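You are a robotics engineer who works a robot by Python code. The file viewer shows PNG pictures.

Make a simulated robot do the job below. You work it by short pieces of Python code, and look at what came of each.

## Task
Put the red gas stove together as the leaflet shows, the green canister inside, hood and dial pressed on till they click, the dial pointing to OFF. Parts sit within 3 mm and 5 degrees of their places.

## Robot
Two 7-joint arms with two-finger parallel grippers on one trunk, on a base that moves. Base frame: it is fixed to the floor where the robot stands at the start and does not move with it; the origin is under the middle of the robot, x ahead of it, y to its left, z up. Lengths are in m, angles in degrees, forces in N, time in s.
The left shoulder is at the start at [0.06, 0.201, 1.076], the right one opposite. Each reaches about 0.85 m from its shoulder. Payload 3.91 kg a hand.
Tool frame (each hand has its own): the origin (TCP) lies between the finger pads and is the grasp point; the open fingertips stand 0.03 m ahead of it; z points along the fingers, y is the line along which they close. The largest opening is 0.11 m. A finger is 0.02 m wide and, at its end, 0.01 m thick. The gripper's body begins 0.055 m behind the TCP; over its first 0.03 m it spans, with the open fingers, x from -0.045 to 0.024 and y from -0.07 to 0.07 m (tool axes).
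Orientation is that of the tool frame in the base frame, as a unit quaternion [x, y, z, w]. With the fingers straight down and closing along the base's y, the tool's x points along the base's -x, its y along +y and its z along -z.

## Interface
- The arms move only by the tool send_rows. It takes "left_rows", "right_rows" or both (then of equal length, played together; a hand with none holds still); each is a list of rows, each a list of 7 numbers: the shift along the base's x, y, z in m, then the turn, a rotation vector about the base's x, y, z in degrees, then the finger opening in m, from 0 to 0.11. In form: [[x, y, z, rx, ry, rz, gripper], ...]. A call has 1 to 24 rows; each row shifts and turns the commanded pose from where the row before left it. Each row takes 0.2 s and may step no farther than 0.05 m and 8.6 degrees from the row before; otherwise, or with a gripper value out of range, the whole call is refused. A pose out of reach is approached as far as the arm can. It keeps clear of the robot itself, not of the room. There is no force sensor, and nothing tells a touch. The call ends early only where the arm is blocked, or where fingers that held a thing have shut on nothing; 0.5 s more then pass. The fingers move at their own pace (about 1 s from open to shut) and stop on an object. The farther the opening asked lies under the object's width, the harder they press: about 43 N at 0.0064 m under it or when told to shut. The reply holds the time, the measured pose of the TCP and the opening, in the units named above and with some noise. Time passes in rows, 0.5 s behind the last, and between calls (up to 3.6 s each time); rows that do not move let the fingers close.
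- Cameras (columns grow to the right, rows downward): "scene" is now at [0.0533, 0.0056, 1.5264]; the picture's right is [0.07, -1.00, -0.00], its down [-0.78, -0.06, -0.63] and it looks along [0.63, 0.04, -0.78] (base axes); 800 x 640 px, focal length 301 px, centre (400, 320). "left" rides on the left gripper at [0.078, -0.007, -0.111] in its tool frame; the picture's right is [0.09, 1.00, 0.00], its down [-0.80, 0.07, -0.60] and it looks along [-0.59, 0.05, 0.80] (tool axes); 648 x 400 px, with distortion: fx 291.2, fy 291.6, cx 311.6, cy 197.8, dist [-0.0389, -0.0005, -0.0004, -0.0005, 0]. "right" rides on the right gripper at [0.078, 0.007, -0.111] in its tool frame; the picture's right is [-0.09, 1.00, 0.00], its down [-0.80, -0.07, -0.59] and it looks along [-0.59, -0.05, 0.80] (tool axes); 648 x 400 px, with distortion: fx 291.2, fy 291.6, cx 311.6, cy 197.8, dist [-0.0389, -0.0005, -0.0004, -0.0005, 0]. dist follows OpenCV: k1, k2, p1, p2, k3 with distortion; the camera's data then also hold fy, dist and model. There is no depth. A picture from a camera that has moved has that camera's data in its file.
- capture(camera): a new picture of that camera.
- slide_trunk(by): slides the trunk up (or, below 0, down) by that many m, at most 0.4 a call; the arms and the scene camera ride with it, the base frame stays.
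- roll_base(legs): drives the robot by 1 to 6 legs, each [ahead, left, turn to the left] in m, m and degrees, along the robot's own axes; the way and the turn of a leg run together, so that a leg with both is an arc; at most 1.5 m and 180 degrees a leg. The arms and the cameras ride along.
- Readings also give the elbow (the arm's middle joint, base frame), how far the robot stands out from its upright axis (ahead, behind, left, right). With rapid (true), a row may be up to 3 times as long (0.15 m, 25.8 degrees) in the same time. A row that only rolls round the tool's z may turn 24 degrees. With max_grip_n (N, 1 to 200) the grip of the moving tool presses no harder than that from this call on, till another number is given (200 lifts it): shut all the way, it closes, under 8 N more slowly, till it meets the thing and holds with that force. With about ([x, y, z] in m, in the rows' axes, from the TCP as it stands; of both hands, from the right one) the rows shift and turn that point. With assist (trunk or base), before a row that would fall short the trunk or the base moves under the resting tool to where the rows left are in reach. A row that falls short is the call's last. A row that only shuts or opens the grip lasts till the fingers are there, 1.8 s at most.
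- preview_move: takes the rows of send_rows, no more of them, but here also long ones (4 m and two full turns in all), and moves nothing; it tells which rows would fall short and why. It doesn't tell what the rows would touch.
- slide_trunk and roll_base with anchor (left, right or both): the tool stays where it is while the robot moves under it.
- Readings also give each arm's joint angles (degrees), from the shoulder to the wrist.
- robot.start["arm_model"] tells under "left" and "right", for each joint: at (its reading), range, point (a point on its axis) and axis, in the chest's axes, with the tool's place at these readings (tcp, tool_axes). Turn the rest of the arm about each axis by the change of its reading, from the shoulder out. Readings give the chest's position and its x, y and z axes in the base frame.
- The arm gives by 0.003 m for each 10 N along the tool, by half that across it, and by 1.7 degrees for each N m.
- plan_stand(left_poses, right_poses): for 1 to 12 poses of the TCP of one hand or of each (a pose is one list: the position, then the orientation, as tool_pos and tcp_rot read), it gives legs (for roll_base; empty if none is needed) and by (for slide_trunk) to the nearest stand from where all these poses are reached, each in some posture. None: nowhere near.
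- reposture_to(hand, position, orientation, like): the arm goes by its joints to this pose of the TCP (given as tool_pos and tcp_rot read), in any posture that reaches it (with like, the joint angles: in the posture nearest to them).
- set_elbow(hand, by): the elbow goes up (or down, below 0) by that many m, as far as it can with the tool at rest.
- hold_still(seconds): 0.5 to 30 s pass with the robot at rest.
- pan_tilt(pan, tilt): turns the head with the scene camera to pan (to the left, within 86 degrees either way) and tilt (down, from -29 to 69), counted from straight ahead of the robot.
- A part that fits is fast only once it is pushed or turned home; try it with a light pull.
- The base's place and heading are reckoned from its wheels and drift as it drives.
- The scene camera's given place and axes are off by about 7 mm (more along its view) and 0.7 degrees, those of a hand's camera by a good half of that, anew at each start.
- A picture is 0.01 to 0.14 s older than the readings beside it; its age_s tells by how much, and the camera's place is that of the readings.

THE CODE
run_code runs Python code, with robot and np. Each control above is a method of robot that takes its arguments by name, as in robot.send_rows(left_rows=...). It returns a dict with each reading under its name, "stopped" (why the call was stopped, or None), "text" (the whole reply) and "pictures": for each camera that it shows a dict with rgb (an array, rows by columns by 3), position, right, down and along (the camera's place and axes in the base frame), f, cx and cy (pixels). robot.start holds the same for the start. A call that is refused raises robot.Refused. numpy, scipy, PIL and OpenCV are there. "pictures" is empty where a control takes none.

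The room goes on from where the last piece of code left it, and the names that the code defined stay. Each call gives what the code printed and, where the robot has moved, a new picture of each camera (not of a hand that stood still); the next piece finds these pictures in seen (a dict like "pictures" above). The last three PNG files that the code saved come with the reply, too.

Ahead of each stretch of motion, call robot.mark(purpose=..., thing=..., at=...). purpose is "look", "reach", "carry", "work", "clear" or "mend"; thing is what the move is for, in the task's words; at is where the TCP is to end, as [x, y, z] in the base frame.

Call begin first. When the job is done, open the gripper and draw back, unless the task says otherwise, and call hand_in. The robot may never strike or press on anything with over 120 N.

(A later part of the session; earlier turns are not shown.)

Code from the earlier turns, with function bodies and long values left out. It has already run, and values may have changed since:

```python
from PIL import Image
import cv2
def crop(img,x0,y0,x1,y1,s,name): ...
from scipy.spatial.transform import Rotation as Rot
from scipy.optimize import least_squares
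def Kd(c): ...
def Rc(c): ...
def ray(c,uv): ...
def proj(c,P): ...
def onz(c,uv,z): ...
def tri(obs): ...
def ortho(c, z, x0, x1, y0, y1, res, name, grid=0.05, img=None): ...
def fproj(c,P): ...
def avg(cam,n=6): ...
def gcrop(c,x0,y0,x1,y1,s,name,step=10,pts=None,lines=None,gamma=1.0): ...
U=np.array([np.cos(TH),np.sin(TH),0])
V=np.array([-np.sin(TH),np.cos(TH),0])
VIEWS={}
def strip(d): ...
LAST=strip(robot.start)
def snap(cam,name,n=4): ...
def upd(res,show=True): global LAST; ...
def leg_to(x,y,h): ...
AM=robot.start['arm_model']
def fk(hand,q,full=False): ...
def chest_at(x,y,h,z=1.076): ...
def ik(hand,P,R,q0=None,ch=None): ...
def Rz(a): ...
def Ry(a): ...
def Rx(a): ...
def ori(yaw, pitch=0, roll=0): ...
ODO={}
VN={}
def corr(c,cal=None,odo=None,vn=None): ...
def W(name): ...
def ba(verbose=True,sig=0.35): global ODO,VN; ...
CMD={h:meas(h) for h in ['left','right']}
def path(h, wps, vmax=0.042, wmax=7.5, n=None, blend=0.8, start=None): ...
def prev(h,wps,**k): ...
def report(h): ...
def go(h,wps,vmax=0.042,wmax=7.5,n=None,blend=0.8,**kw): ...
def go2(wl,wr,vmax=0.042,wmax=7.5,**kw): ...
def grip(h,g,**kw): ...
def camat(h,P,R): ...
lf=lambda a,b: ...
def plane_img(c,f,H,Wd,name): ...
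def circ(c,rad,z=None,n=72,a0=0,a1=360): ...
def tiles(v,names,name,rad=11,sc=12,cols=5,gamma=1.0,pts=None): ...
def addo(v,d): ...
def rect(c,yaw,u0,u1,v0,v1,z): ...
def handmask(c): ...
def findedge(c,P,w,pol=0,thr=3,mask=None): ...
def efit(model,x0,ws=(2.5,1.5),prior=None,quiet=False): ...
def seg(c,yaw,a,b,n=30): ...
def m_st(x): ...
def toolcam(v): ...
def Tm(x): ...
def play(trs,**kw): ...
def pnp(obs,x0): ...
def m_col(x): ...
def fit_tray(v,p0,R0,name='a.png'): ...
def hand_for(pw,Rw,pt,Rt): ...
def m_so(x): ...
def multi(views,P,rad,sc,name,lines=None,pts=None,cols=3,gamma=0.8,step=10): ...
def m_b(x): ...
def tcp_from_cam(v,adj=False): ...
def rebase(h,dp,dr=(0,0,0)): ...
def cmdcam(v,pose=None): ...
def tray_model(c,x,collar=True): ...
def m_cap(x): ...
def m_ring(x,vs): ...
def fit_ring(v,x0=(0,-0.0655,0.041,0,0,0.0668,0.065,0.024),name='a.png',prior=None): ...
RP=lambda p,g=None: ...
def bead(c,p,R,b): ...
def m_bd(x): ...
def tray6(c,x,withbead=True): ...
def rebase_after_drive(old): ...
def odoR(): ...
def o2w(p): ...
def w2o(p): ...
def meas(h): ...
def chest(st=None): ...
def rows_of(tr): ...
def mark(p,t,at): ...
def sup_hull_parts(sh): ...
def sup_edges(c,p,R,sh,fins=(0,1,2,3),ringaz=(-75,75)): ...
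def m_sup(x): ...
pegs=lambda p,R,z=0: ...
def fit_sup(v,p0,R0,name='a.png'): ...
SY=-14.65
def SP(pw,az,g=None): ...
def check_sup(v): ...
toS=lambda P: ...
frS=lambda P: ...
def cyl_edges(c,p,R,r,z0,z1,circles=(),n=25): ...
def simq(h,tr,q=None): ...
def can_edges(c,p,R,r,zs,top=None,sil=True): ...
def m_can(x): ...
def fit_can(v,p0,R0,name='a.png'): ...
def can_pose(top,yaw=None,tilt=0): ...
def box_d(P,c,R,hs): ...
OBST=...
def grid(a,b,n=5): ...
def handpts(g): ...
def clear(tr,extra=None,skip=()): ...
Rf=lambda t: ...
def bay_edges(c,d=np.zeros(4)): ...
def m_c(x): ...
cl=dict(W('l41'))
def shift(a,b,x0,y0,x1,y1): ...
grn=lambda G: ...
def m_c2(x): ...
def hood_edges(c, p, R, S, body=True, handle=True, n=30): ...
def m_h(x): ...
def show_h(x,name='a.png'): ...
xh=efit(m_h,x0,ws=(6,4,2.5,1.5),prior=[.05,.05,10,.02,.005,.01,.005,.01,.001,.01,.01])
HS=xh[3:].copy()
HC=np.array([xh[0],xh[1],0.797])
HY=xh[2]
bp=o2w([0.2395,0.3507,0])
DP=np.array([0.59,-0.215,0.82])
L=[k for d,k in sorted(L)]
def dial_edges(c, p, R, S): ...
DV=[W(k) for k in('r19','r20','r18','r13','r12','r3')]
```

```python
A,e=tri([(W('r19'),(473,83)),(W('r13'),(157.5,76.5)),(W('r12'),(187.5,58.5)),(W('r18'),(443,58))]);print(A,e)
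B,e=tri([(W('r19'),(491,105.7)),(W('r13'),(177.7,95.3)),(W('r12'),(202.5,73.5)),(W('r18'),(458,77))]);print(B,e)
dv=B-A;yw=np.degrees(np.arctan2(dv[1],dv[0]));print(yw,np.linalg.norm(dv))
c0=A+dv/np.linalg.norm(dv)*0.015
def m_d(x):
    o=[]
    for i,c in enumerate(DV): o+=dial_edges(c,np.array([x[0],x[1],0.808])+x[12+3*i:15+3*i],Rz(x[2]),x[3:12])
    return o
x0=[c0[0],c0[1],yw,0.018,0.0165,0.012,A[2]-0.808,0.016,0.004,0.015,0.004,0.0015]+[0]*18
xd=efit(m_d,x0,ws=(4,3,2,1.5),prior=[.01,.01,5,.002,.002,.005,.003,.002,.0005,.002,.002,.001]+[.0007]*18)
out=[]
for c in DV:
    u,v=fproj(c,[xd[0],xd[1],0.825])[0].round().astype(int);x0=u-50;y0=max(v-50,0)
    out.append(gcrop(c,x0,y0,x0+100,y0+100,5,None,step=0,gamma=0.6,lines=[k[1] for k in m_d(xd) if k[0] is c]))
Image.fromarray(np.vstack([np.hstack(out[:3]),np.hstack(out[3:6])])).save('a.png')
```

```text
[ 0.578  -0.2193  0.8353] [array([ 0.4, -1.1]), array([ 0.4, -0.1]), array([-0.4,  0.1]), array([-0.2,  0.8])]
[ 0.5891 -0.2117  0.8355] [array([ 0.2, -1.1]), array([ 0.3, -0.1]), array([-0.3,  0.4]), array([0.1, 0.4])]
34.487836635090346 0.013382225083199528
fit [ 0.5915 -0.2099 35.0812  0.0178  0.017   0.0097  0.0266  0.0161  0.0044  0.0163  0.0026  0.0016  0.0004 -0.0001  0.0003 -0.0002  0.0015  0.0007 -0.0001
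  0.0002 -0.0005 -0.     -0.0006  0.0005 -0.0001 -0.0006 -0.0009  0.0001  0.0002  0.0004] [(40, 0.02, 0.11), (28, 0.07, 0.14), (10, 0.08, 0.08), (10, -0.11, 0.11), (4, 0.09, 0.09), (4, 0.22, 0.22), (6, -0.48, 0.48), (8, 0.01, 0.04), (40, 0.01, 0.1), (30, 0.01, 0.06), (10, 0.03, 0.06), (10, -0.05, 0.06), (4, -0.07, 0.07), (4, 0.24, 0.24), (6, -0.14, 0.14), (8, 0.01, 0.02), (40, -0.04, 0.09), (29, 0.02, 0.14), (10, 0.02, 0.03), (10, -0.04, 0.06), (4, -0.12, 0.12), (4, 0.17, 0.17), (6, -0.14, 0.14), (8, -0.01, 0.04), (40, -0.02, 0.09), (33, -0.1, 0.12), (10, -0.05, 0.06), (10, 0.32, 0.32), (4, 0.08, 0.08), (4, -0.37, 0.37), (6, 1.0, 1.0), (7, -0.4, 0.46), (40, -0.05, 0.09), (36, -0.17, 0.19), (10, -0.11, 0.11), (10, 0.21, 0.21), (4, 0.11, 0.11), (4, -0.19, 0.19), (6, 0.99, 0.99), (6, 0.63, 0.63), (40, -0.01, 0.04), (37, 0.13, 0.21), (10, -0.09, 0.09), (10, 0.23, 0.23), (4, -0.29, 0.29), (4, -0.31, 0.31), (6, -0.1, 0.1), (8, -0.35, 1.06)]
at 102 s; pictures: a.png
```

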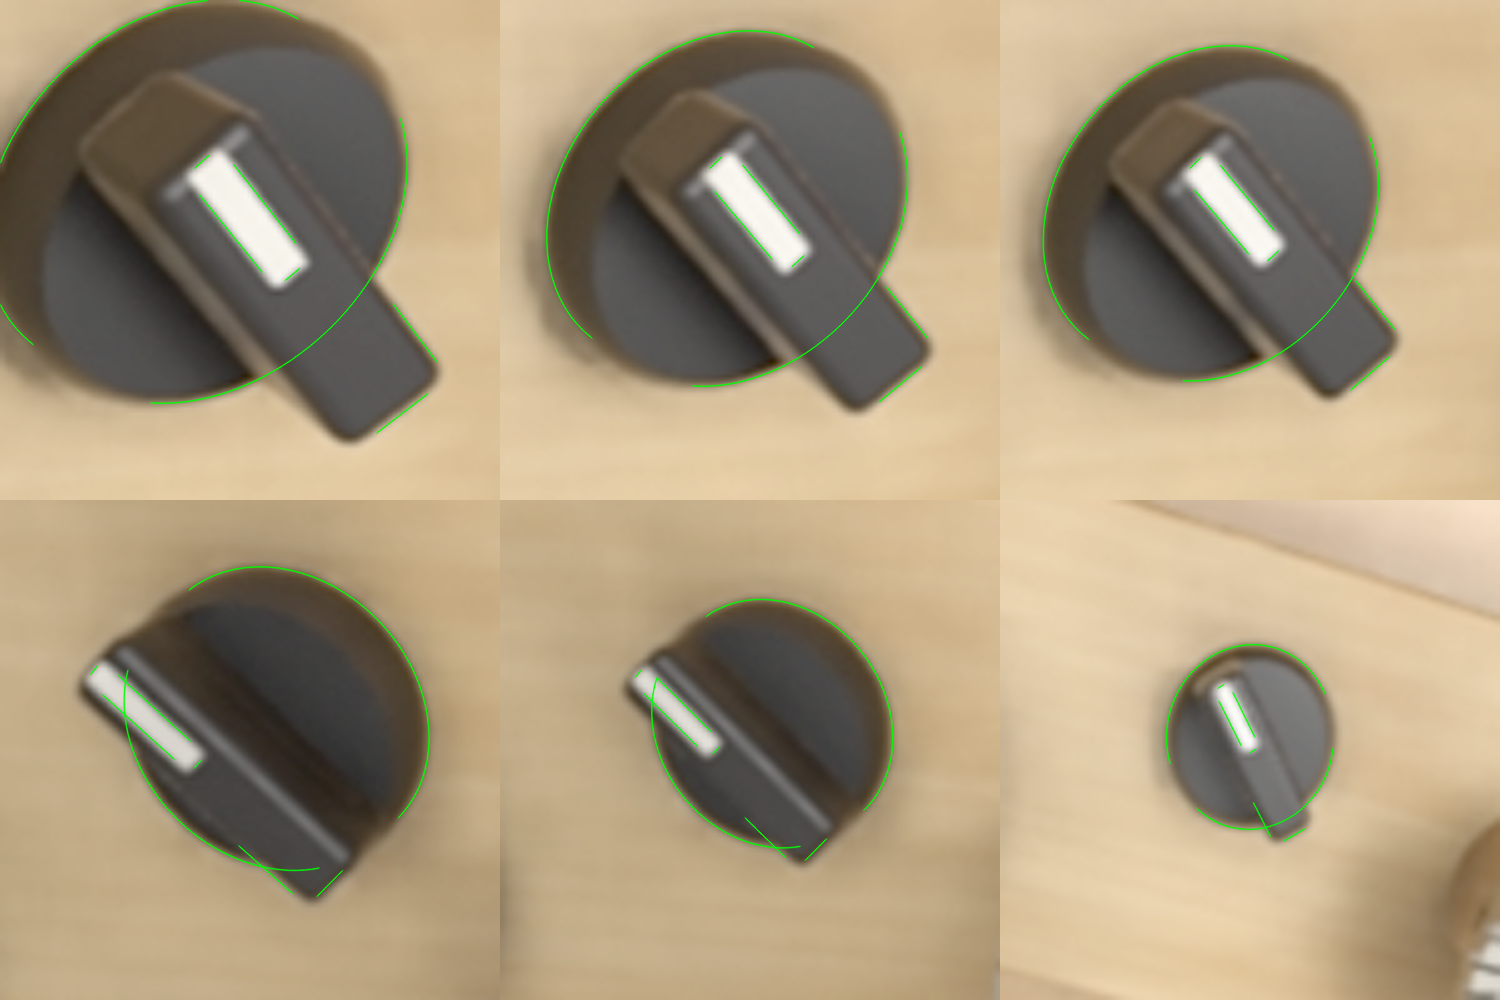

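```python
DS=xd[3:12].copy();DC=np.array([xd[0],xd[1],0.808]);DY=xd[2]
def poses(p=0,p2=0,flip=False):
    Rh=ori(HY-180+(180 if flip else 0),p);Rb=ori(SY,p);Rd=ori(DY,p2);Rs=ori(SY,p2)
    tip=np.array([0,0,0.026])
    return [(HC+[0,0,0.0655]-Rh@tip,Rh),(frS([0.028,0.1685,0.8364+0.0655])-Rb@tip,Rb),(DC+[0,0,0.018]-Rd@tip,Rd),(frS([-0.1006,0.168,0.8553+0.018])-Rs@tip,Rs)]
for hand,hs,vs in(('left',(-44.3,-55,-70),(0.05,-0.03,-0.1)),('right',(20,30,40),(0.2,0.1))):
    for h in hs:
        for v in vs:
            b=0.175*U+v*V;ch=chest_at(b[0],b[1],h)
            print(hand,h,v)
            for P,R in poses():
                best=None
                for q0 in([0,60,0,60,0,45,0],[30,40,0,80,30,45,-60],[-30,40,0,80,-30,45,60]):
                    q,e=ik(hand,P,R,q0,ch)
                    if best is None or e<best[1]:best=(q,e)
                print('    ',*best)
```

```text
left -44.3 0.05
     [ 14.6  81.3  -7.5   4.  -11.9  87.2 -72.4] 8.9
     [ 32.   16.3 -25.3 106.5  -6.5  42.2 -21.6] 0.0
     [-38.1  55.7 -39.  103.6  21.2  34.3  73.3] 0.0
     [ 37.1   6.7 -31.4 129.5  -9.2  26.5 -30.6] 0.0
left -44.3 -0.03
     [ 20.5  73.2  -5.8  16.  -13.1  83.4 -77.8] 0.0
     [ 44.9  19.  -24.3  98.1  -0.2  45.9 -37. ] 0.0
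     [-33.5  48.9 -42.  114.9  22.6  27.6  61.6] 0.0
     [ 53.5  11.  -28.8 119.1   3.9  31.5 -54.3] 0.0
left -44.3 -0.1
     [ 26.5  66.8  -3.8  25.4 -14.5  78.8 -82.6] 0.0
     [ 56.3  23.2 -21.8  88.    4.2  50.8 -47.5] 0.0
     [-26.4  42.7 -44.  122.3  21.9  22.6  51.1] 0.0
     [ 66.6  16.3 -24.7 107.7  10.5  37.7 -66.8] 0.0
left -55 0.05
     [ 26.1  66.4  -4.7  26.3 -13.7  78.3 -71.8] 0.0
     [ 45.1  13.2 -30.2 107.8   1.4  41.4 -34.1] 0.0
     [-31.9  50.  -44.  112.   24.9  29.8  68.2] 0.0
     [ 52.4   5.6 -36.7 128.9   6.1  26.6 -53. ] 0.0
left -55 -0.03
     [ 33.2  59.1  -3.   37.  -14.6  72.9 -77.5] 0.0
     [ 59.6  17.8 -27.7  98.    8.7  46.4 -49.3] 0.0
     [-25.7  42.7 -46.4 122.4  25.5  23.1  55.8] 0.0
     [ 70.8  12.2 -30.9 117.   17.4  33.8 -72.6] 0.0
left -55 -0.1
     [ 39.9  55.7  -2.1  40.4 -14.1  71.2 -83.7] 0.0
     [ 72.1  23.3 -23.8  86.7  12.7  52.2 -58.3] 0.0
     [-16.5  35.8 -47.6 128.9  23.6  18.2  44.9] 0.0
     [ 83.9  18.7 -25.7 104.5  21.1  40.9 -80.6] 0.0
left -70 0.05
     [ 44.8  52.3  -3.5  44.6 -11.7  68.8 -74.6] 0.0
     [ 67.6  14.1 -34.6 105.6  16.4  43.8 -54.6] 0.0
     [-20.1  41.  -49.8 122.2  28.7  23.8  59.4] 0.0
     [ 80.3  10.4 -37.3 124.2  28.7  32.3 -83.2] 0.0
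left -70 -0.03
     [ 52.8  48.3  -2.6  49.3 -10.6  66.4 -82.3] 0.0
     [ 83.8  21.  -29.3  93.6  21.8  50.5 -65.7] 0.0
     [-10.1  32.6 -50.5 130.9  27.4  17.2  46.5] 0.0
     [ 96.8  18.6 -30.4 110.4  32.3  40.8 -91.6] 0.0
left -70 -0.1
     [ 60.2  47.   -1.8  49.5  -9.   66.2 -89.7] 0.0
     [ 96.7  28.  -23.4  80.3  23.2  57.1 -70.4] 0.0
     [  4.2  25.  -48.9 135.5  23.2  13.2  35.3] 0.0
     [108.7  25.9 -24.2  96.4  31.5  47.8 -93. ] 0.0
right 20 0.2
     [ 32.9  70.4 -15.3  13.8  -1.6  84.4  84.3] 0.0
     [-24.5  45.6 -23.3  89.6  -4.4  50.1  45. ] 0.0
     [ 48.6  21.2 -10.4 118.7 -16.8  24.4 -58.5] 0.0
     [-42.8  45.  -28.9 110.1   2.1  36.   53.1] 0.0
right 20 0.1
     [ 23.2  71.  -18.3  18.3  -0.4  82.   93.1] 0.0
     [-28.   57.2 -20.2  71.4  -2.8  58.8  52.1] 0.0
     [ 26.2  23.1 -16.6 125.5 -25.   20.9 -33.3] 0.0
     [-44.1  55.5 -23.8  91.4   2.6  45.5  61. ] 0.0
right 30 0.2
     [ 41.6  59.7 -22.8  30.8   7.2  75.7  79.3] 0.0
     [-18.7  38.1 -27.9  98.1  -4.5  46.   44. ] 0.0
     [ 66.8  18.4  -8.6 119.6  -6.9  23.  -73.6] 0.0
     [-39.4  39.5 -35.3 117.8   3.4  32.1  51.8] 0.0
right 30 0.1
     [ 30.5  60.  -26.2  35.9   7.9  73.1  87.9] 0.0
     [-22.5  49.3 -24.8  81.7  -1.8  53.8  51.2] 0.0
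     [ 43.   18.1 -15.8 128.5 -19.3  18.1 -44.8] 0.0
     [-40.1  49.7 -29.2 100.    4.5  41.2  60. ] 0.0
right 40 0.2
     [ 53.1  54.2 -25.3  37.4  12.5  72.5  73.9] 0.0
     [-11.9  30.5 -32.2 105.4  -5.3  42.7  42.6] 0.0
     [ 85.8  18.   -6.  118.4   5.5  23.7 -90.9] 0.0
     [-36.   33.7 -42.6 125.1   4.2  28.5  49.6] 0.0
right 40 0.1
     [ 40.6  53.5 -29.7  44.4  13.1  69.   82.3] 0.0
     [-16.7  41.7 -29.4  90.7  -1.2  49.4  49.6] 0.0
     [ 64.6  15.  -11.2 129.4  -8.1  16.6 -62.6] 0.0
     [-36.2  43.8 -35.2 108.2   6.1  37.1  58.2] 0.0
at 102 s; pictures: none, as the robot has not moved
```

```python
def arc(b0,h0,b1,h1,n=8):
    th=np.radians(h1-h0);d=b1[:2]-b0[:2];out=[]
    for s in np.linspace(0,1,n+1):
        a=th*(s-1)/2;k=np.sin(th*s/2)/np.sin(th/2)
        out.append((*(b0[:2]+k*np.array([[np.cos(a),-np.sin(a)],[np.sin(a),np.cos(a)]])@d),h0+(h1-h0)*s))
    return out
b0=o2w([0.2394,0.3507,0]);b1=0.172*U+0.18*V
PR=(np.array([0.72,0.04,1.0]),ori(-50,5))
ql=LAST['left_joint angles'];qr=LAST['right_joint angles']
for x_,y_,h_ in arc(b0,-45.1,b1,34):
    ch=chest_at(x_,y_,h_);ql,el=ik('left',*CMD['left'],ql,ch);qr,er=ik('right',*PR,qr,ch)
    print(np.round([np.array([x_,y_,0])@U,np.array([x_,y_,0])@V,h_],3),ql,el,qr,er)
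for P,R in poses():
    qr,er=ik('right',P,R,qr,ch);print(qr,er)
print(OBST)
```

```text
[  0.172   0.391 -45.1  ] [ 66.1  -8.6  18.3 119.    3.2  45.  -56.9] 0.0 [-30.9  67.1  12.   46.9 -31.2  77.4  50.4] 0.0
[  0.156   0.367 -35.213] [ 57.7   1.1  25.7 111.7  -7.3  46.1 -45.5] 0.0 [-25.2  61.1   9.5  54.5 -30.3  74.3  55.1] 0.0
[  0.144   0.342 -25.325] [ 46.7  11.5  28.7 103.5 -17.   49.3 -37.4] 0.0 [-19.8  54.7   6.8  62.3 -29.3  71.   59.5] 0.0
[  0.137   0.314 -15.438] [ 35.7  21.6  29.8  94.5 -23.7  53.8 -33.8] 0.0 [-14.7  47.9   3.9  70.4 -28.2  67.6  63.6] 0.0
[ 0.134  0.286 -5.55 ] [ 25.5  31.3  30.5  84.8 -28.2  58.7 -33.7] 0.0 [-10.1  40.9   0.8  78.6 -27.2  64.2  67.3] 0.0
[0.137 0.257 4.337] [ 15.9  40.7  31.2  74.5 -31.2  63.9 -35.9] 0.0 [ -5.7  33.7  -2.6  86.7 -26.3  60.9  70.6] 0.0
[ 0.144  0.229 14.225] [  6.6  49.8  32.   63.3 -33.3  69.2 -39.7] 0.0 [ -1.6  26.2  -6.3  94.8 -25.7  57.9  73.6] 0.0
[ 0.156  0.204 24.112] [ -2.7  58.8  32.8  51.2 -34.7  75.  -44.9] 0.0 [  2.2  18.5 -10.2 102.7 -25.6  55.2  76.2] 0.0
[ 0.172  0.18  34.   ] [-12.5  68.   33.5  37.  -35.7  81.4 -51.4] 0.0 [  6.   10.4 -14.4 110.4 -26.2  53.1  78.7] 0.0
[48.5 56.3 -8.3 34.4 -5.5 73.7 83.6] 0.0
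[ 13.2  34.8  12.6  97.9 -35.1  52.6  68.7] 0.0
[100.8  19.1  26.9 121.3 -32.3  25.2 -50.2] 0.0
[  1.8  34.   12.8 117.2 -43.   41.5  93.6] 0.0
{'leaflet': (array([0.9737, 0.1755, 0.9337]), array([[-0.1888,  0.4848, -0.854 ],
       [-0.982 , -0.0941,  0.1639],
       [-0.0005,  0.8695,  0.4939]]), [0.212, 0.152, 0.003]), 'stove': (array([0.67  , 0.0485, 0.828 ]), array([[ 0.9675,  0.2529,  0.    ],
       [-0.2529,  0.9675, -0.    ],
       [-0.    ,  0.    ,  1.    ]]), [0.135, 0.118, 0.031]), 'support': (array([0.67  , 0.0485, 0.88  ]), array([[ 0.9675,  0.2529,  0.    ],
       [-0.2529,  0.9675, -0.    ],
       [-0.    ,  0.    ,  1.    ]]), [0.088, 0.088, 0.021]), 'hood': (array([ 0.955, -0.19 ,  0.83 ]), array([[ 0.9848,  0.1736,  0.    ],
       [-0.1736,  0.9848, -0.    ],
       [-0.    ,  0.    ,  1.    ]]), [0.045, 0.11, 0.038]), 'board': (array([ 0.605, -0.19 ,  0.82 ]), array([[ 0.9848,  0.1736,  0.    ],
       [-0.1736,  0.9848, -0.    ],
       [-0.    ,  0.    ,  1.    ]]), [0.04, 0.08, 0.02]), 'table': (array([0.8  , 0.1  , 0.777]), array([[ 0.9839,  0.1788,  0.    ],
       [-0.1788,  0.9839, -0.    ],
       [-0.    ,  0.    ,  1.    ]]), [0.31, 0.6, 0.02]), 'box': (array([0.6101, 0.2347, 0.83  ]), array([[ 0.9675,  0.2529,  0.    ],
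       [-0.2529,  0.9675, -0.    ],
       [-0.    ,  0.    ,  1.    ]]), [0.03, 0.047, 0.034])}
at 102 s; pictures: none, as the robot has not moved
```

```python
P0,R0=CMD['right']
PR=(np.array([0.735,0.025,1.0]),ori(-52,6))
wps=[(P0+[0,0,0.02],None,None),(P0+[0,0,0.095],None,None),(PR[0],PR[1],0.04)]
tr=path('right',wps,blend=0.6);clear(tr);print([np.round(np.r_[toS(p),g],3) for p,R,g in tr]);print(simq('right',tr)[-1])
prev('right',wps)
```

```text
11 {'leaflet': (0.162, 0), 'stove': (0.003, 0), 'support': (0.017, 0), 'hood': (0.219, 10), 'board': (0.182, 10), 'table': (0.043, 0), 'box': (0.062, 0)}
[array([0.007, 0.17 , 0.874, 0.073]), array([0.007, 0.17 , 0.887, 0.073]), array([0.007, 0.17 , 0.919, 0.073]), array([0.008, 0.168, 0.954, 0.073]), array([0.014, 0.15 , 0.972, 0.069]), array([0.025, 0.12 , 0.978, 0.064]), array([0.035, 0.09 , 0.983, 0.058]), array([0.046, 0.06 , 0.988, 0.052]), array([0.056, 0.03 , 0.994, 0.047]), array([0.065, 0.004, 0.998, 0.042]), array([ 0.069, -0.006,  1.   ,  0.04 ])]
(array([-31.2,  70. ,  10.6,  40.6, -30.8,  79.2,  49.6]), 0.0)
every row is in reach
at 102 s; pictures: scene
```

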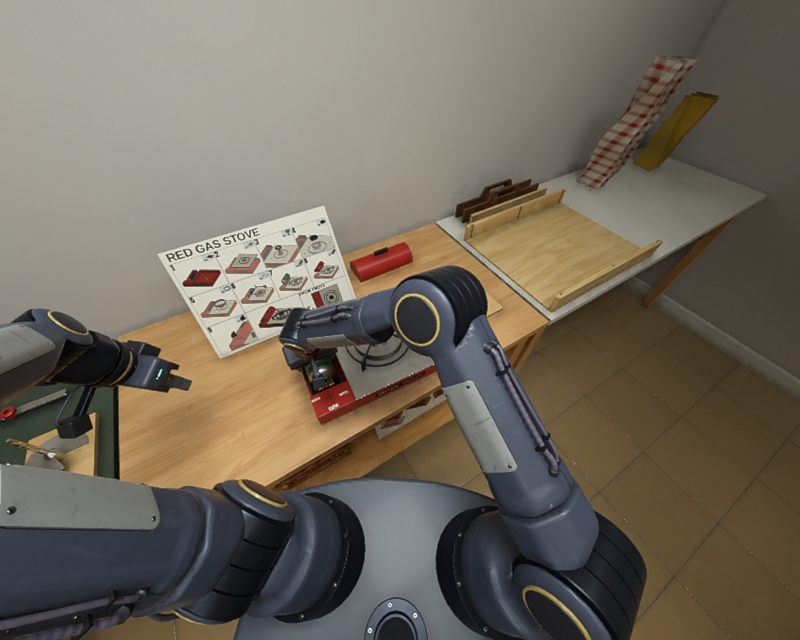

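```python
mark('clear','green canister',PR[0])
go('right',wps,blend=0.6)
snap('left','l45');snap('right','r45');snap('scene','s45')
cl['rgb']=VIEWS['l45']['rgb']
print(shift('l41','l45',40,40,135,110),shift('l44','l45',200,175,240,220))
gcrop(cl,0,30,280,250,5,'a.png',step=20,gamma=0.7)
```

```text
right pos [0.7333 0.0253 1.0012] err mm [-1.7  0.3  1.2] rot err [-0.03  0.04 -0.07] gap 0.0391 q [-32.0, 69.2, 8.4, 41.7, -28.8, 78.5, 49.4] chest z 1.0753 t 105.0
(array([0.04, 0.03]), 0.983) (array([-0.01, -0.11]), 0.996)
at 105 s; pictures: scene, right, a.png
```

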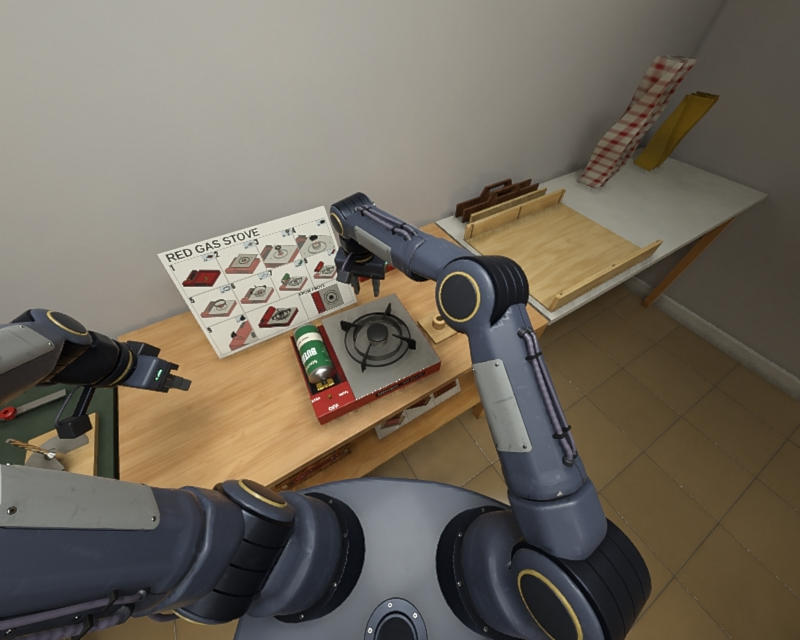

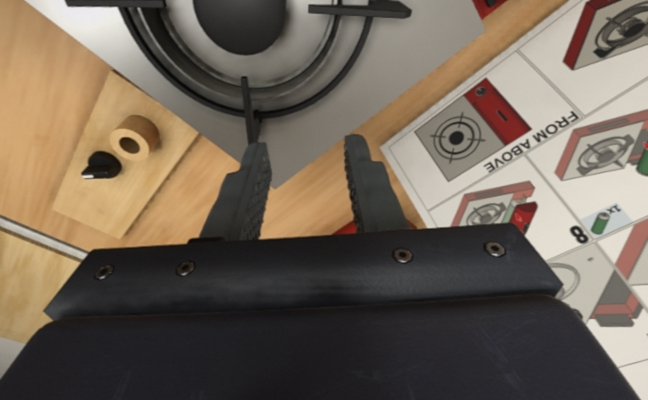

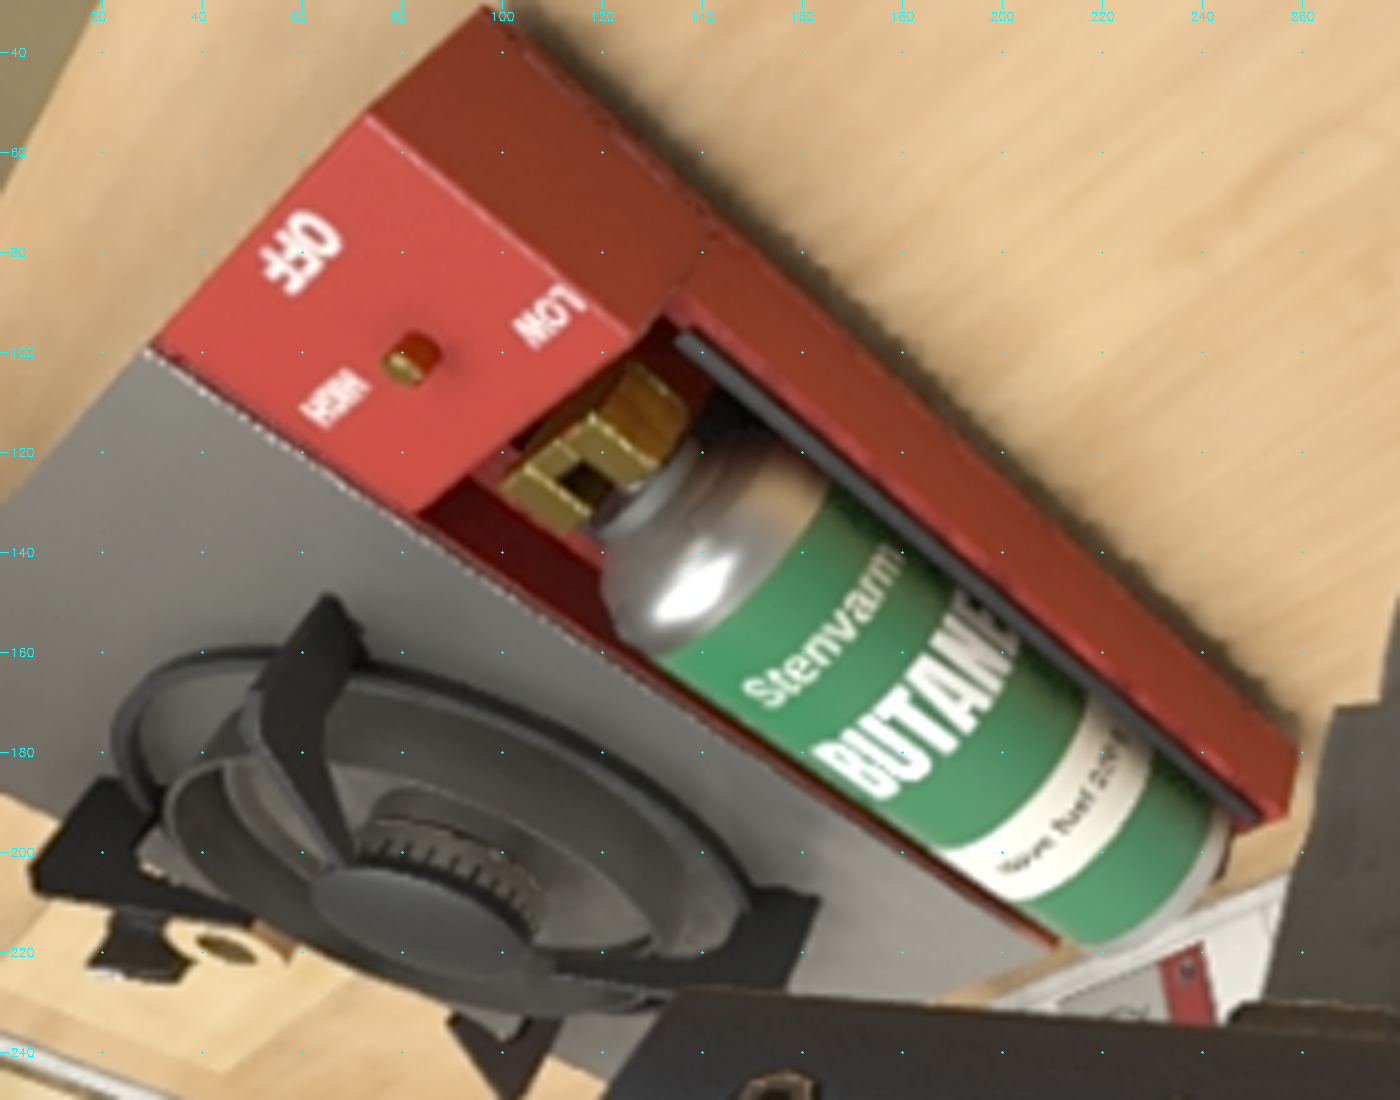

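```python
b1=0.169*U+0.178*V;bo=w2o(b1);lg=leg_to(bo[0],bo[1],34.8);print(lg)
mark('reach','hood',HC+[0,0,0.091])
res=upd(robot.roll_base(legs=[lg],anchor='both'))
report('left');report('right')
```

```text
[-0.022692028549390102, -0.22971802736196806, 79.1]
time: 116.6
left_tool_pos: [0.762, 0.4484, 1.0288]
left_tcp_rot: [0.426, 0.894, -0.059, 0.125]
left_finger_gap: 0.0218
left_joint angles: [-10.9, 68.4, 39.2, 37.9, -41.0, 82.1, -49.4]
left_elbow: [0.4099, 0.5045, 1.211]
right_tool_pos: [0.7377, 0.0155, 0.9997]
right_tcp_rot: [0.445, 0.894, -0.026, 0.044]
right_finger_gap: 0.0391
right_joint angles: [5.7, 11.3, -17.2, 108.0, -25.9, 53.5, 77.7]
right_elbow: [0.4818, -0.0579, 1.384]
trunk travel left (down, up): [-0.52, 0.07]
robot x, y, heading: [0.2026, 0.1451, 32.7]
stands out: [0.69, 0.287, 0.287, 0.438]
chest position: [0.2062, 0.1457, 1.0763]
chest axes: [[0.8415, 0.5403, -0.0022], [-0.5403, 0.8415, 0.0008], [0.0022, 0.0005, 1.0]]
head pan, tilt: [4.1, 51.1]
left pos [0.7633 0.4443 1.0288] err mm [ 13.3 -15.7  -1.2] rot err [ 0.12  0.02 -1.73] gap 0.0218 q [-10.9, 68.4, 39.2, 37.9, -41.0, 82.1, -49.4] chest z 1.0763 t 116.6
right pos [0.733  0.0118 0.9997] err mm [ -2.  -13.2  -0.3] rot err [-0.13  0.43 -1.73] gap 0.0391 q [5.7, 11.3, -17.2, 108.0, -25.9, 53.5, 77.7] chest z 1.0763 t 116.6
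at 117 s; pictures: scene, right, left
```

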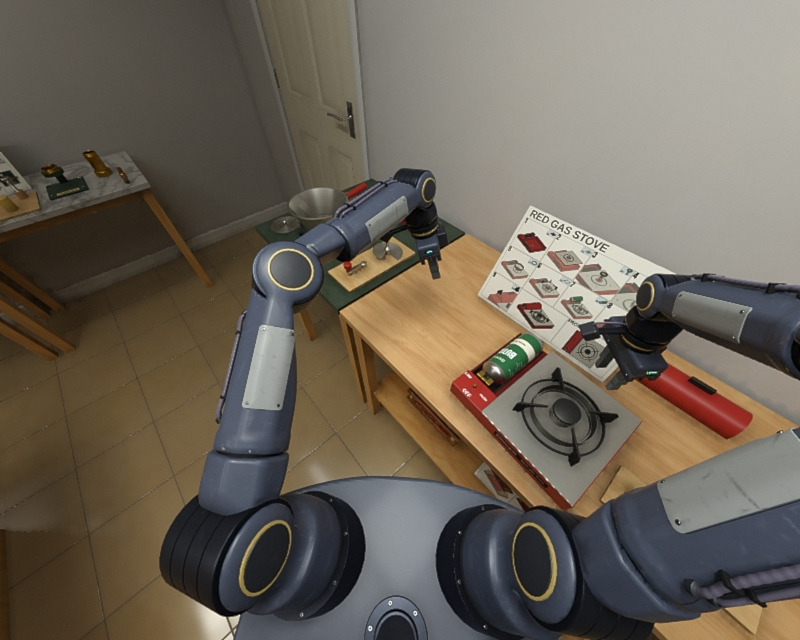

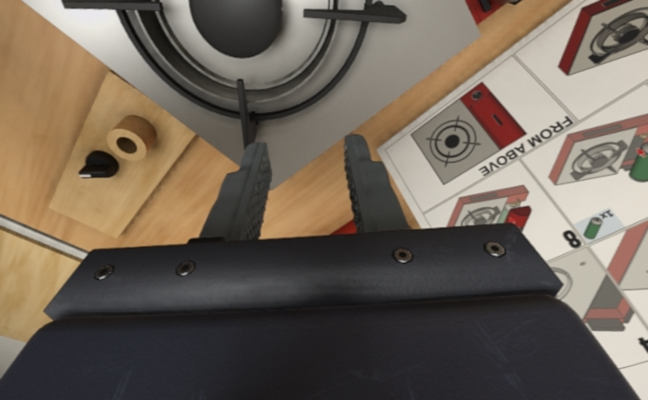

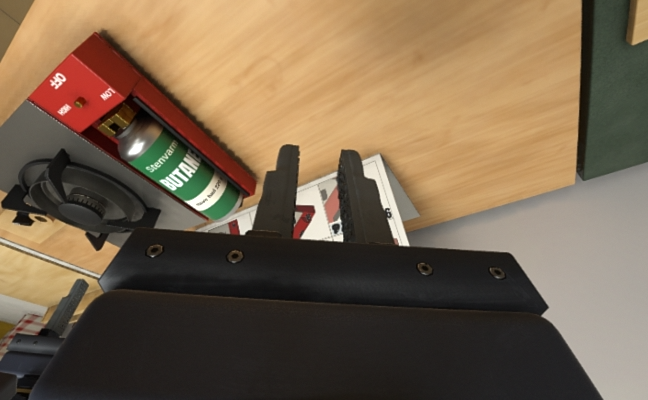

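```python
Wl45=dict(W('l41'));Wl45['rgb']=VIEWS['l45']['rgb'];Wr45=cmdcam('r45')
STAND=3
snap('left','l46',6);snap('right','r46',6);snap('scene','s46',6)
def hit(c,uv):
    o,v=ray(c,uv);best=(0.797-o[2])/v[2] if v[2]<0 else 2
    boxes=[OBST['leaflet'],OBST['stove'],(frS([-0.106,0.165,0.826]),Rz(SY),[0.028,0.047,0.029]),(frS([0.028,0.165,0.817]),Rz(SY),[0.106,0.047,0.02])]
    for cc,Rb,hs in boxes:
        ol=Rb.T@(o-cc);vl=Rb.T@v;t1=(-np.array(hs)-ol)/vl;t2=(np.array(hs)-ol)/vl;a=np.minimum(t1,t2).max();b=np.maximum(t1,t2).min()
        if a<b and 0<a<best:best=a
    return o+v*best
def track(ca,cb,mask=None):
    g=lambda c:cv2.cvtColor(c['rgb'].astype(np.uint8),cv2.COLOR_RGB2GRAY)
    m=cv2.erode(((handmask(ca)==0)*255).astype(np.uint8),np.ones((21,21),np.uint8))
    if mask is not None:m&=mask
    A=g(ca);B=g(cb);B=np.clip(B*(A[m>0].mean()/B[m>0].mean()),0,255).astype(np.uint8)
    p=cv2.goodFeaturesToTrack(A,200,0.01,8,mask=m);q,st,er=cv2.calcOpticalFlowPyrLK(A,B,p,None,winSize=(13,13),maxLevel=2)
    p=p[st[:,0]==1,0];q=q[st[:,0]==1,0];P=np.array([hit(ca,u) for u in p]);k=np.linalg.norm(P-ca['position'],axis=1)<0.7;P,q=P[k],q[k]
    def cam(x):
        Q=Rot.from_rotvec(x[3:]).as_matrix()@Rc(ca);d=dict(cb);d.update(position=ca['position']+x[:3],right=Q[:,0],down=Q[:,1],along=Q[:,2],_R=Q);return d
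    so=least_squares(lambda x:(fproj(cam(x),P)-q).ravel(),np.zeros(6),loss='cauchy',f_scale=0.3,x_scale=0.001)
    print(len(P),np.round(so.x[:3]*1000,1),np.round(np.degrees(so.x[3:]),2),np.median(abs(so.fun)))
    return cam(so.x)
cl=track(Wl45,VIEWS['l46']);cr=track(Wr45,VIEWS['r46'])
def f(o):
    r=[]
    for c,v in((cl,'l46'),(cr,'r46')):
        d=corr(VIEWS[v],None,o);r+=[(d['position']+0.3*d['along']-c['position']-0.3*c['along'])/0.001,Rot.from_matrix(Rc(d)@Rc(c).T).as_rotvec()/0.003]
    return np.concatenate(r)
so=least_squares(f,np.zeros(3),x_scale=0.001);print(so.x,np.degrees(so.x[2]),so.fun.round(1));ODO[3]=so.x
tiles('s46',['2hFR','2hFL','2hBL','2hBR','2trFR','2trFL','2trBL','2trBR','2spindle','2boxBL','lfBL','lfBR','bdFL','bdBL','boxFL'],'a.png')
tiles('l46',['2spindle','2boxBR','2boxBL','brR_BR','brL_BR','brL_BL','wallBL','railLb','railLf','2trFL','boxFL','lfBL'],'b.png',gamma=0.7)
tiles('r46',['2trBR','2trBL','lfBR','bdFL','bdBL','bdFR','bdBR'],'c.png',gamma=0.7)
```

```text
94 [-1.9  2.8  0.1] [0.08 0.12 0.77] 0.11311552601131325
155 [ 1.2  4.3 -0.5] [-0.22  0.12  0.44] 0.12209986985760679
[-0.0031  0.0123  0.0291] 1.6674636580694469 [ 0.6 -0.9  0.   0.3  0.6  0.4 -0.6  0.9 -0.2  0.9  1.   0.5]
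at 117 s; pictures: a.png, b.png, c.png
```

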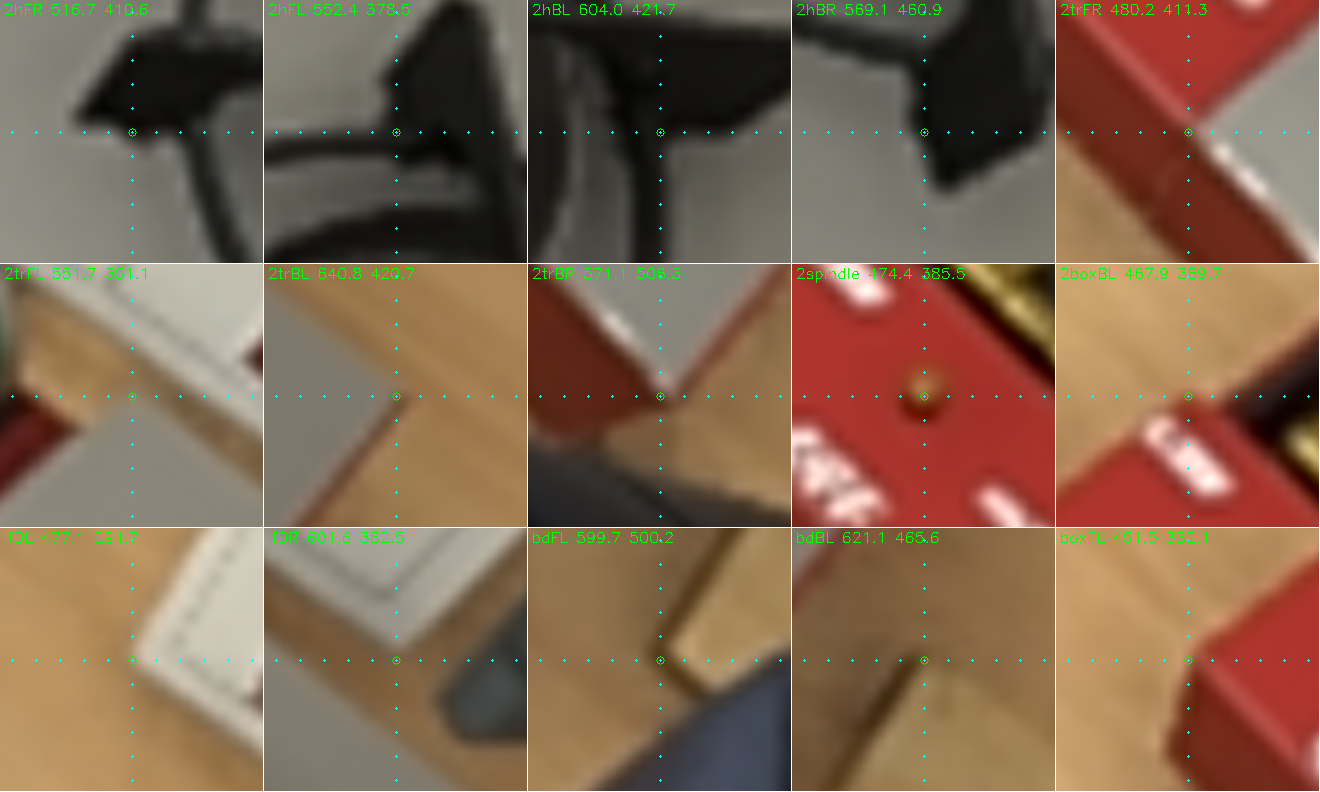

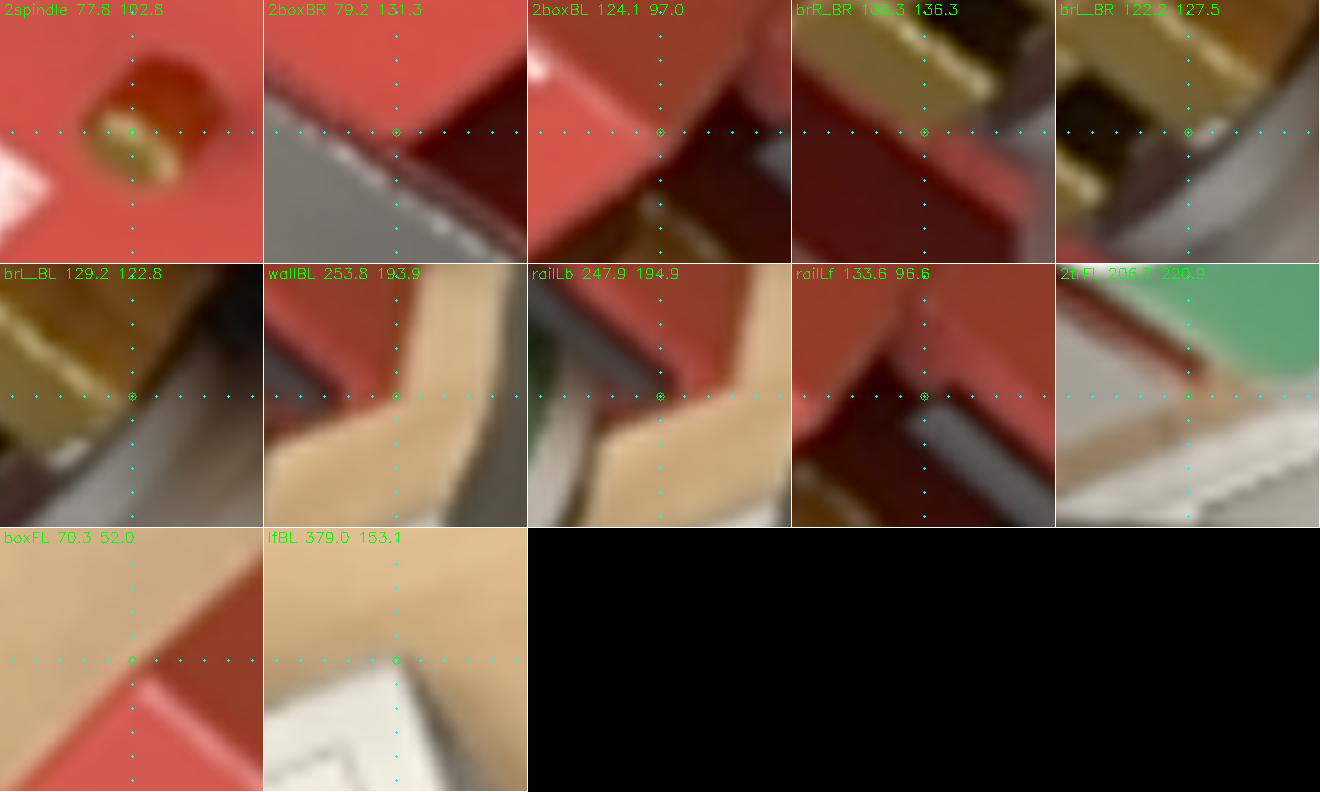

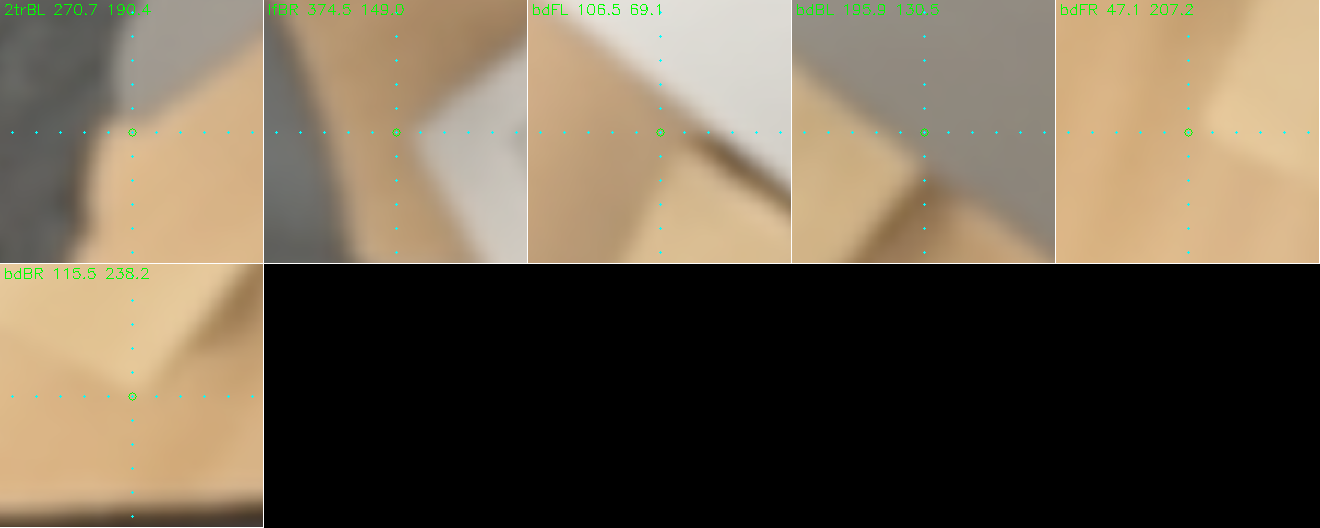

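```python
for h,v in(('left','l46'),('right','r46')): CMD[h]=tcp_from_cam(v,True);print(CMD[h][0]);report(h)
CL=cl
OBST['hood']=(HC+[0,0,0.0365],Rz(HY),[0.105,0.042,0.0365])
OBST['can']=(frS([0.035,0.1685,0.84]),Rz(SY),[0.1,0.043,0.042])
Rh=ori(HY-180);Ph=HC+[0,0,0.0915]
wps=[(Ph+[-0.06,0.015,0.085],ori(-95),0.04),(Ph+[0,0,0.035],Rh,0.04)]
tr=path('right',wps);clear(tr);print(simq('right',tr)[-1])
prev('right',wps+[(Ph,None,None)])
```

```text
[0.7479 0.4626 1.0283]
left pos [0.7487 0.4629 1.0288] err mm [0.8 0.3 0.5] rot err [ 0.04 -0.17 -0.03] gap 0.0218 q [-10.9, 68.4, 39.2, 37.9, -41.0, 82.1, -49.4] chest z 1.0763 t 116.6
[0.7361 0.0296 1.    ]
right pos [0.737  0.0295 0.9997] err mm [ 0.9 -0.2 -0.3] rot err [-0.08  0.14  0.2 ] gap 0.0391 q [5.7, 11.3, -17.2, 108.0, -25.9, 53.5, 77.7] chest z 1.0763 t 116.6
11 {'leaflet': (0.046, 9), 'stove': (0.095, 4), 'support': (0.06, 3), 'hood': (0.022, 10), 'board': (0.168, 3), 'table': (0.095, 10), 'box': (0.208, 0), 'can': (0.129, 0)}
(array([ 44.3,  53.8, -20.8,  34.3,   5.3,  77. ,  80.3]), 0.0)
every row is in reach
at 117 s; pictures: scene
```

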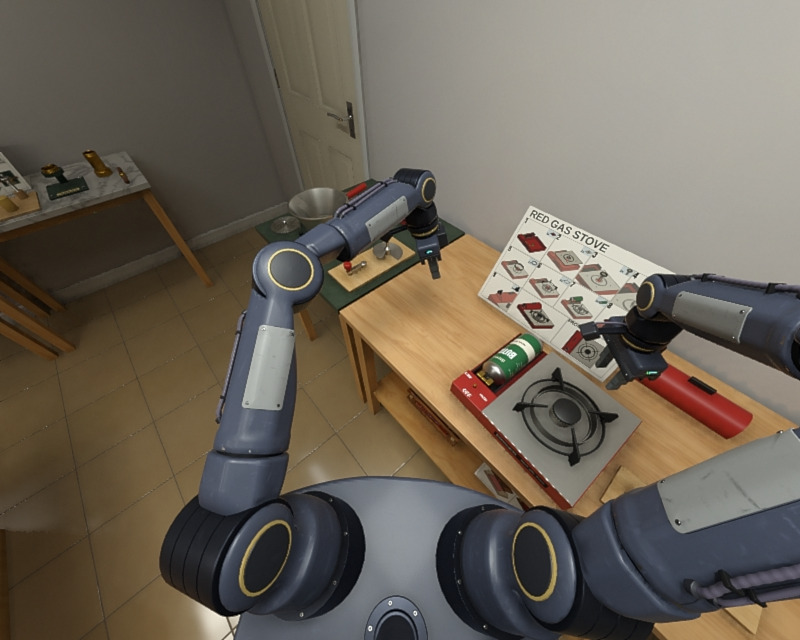

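```python
mark('reach','hood',Ph)
go('right',wps)
snap('right','r47');snap('scene','s47')
cr=cmdcam('r47')
gcrop(cr,130,0,480,250,4,'a.png',step=20,gamma=0.7,lines=[k[1] for k in hood_edges(cr,HC,Rz(HY),HS)])
```

```text
right pos [ 0.9466 -0.1888  0.9241] err mm [-2.4  1.5  0.6] rot err [-0.01 -0.16 -0.01] gap 0.0391 q [43.2, 52.8, -23.6, 36.2, 7.7, 76.2, 79.4] chest z 1.0759 t 119.7
at 120 s; pictures: scene, right, a.png
```

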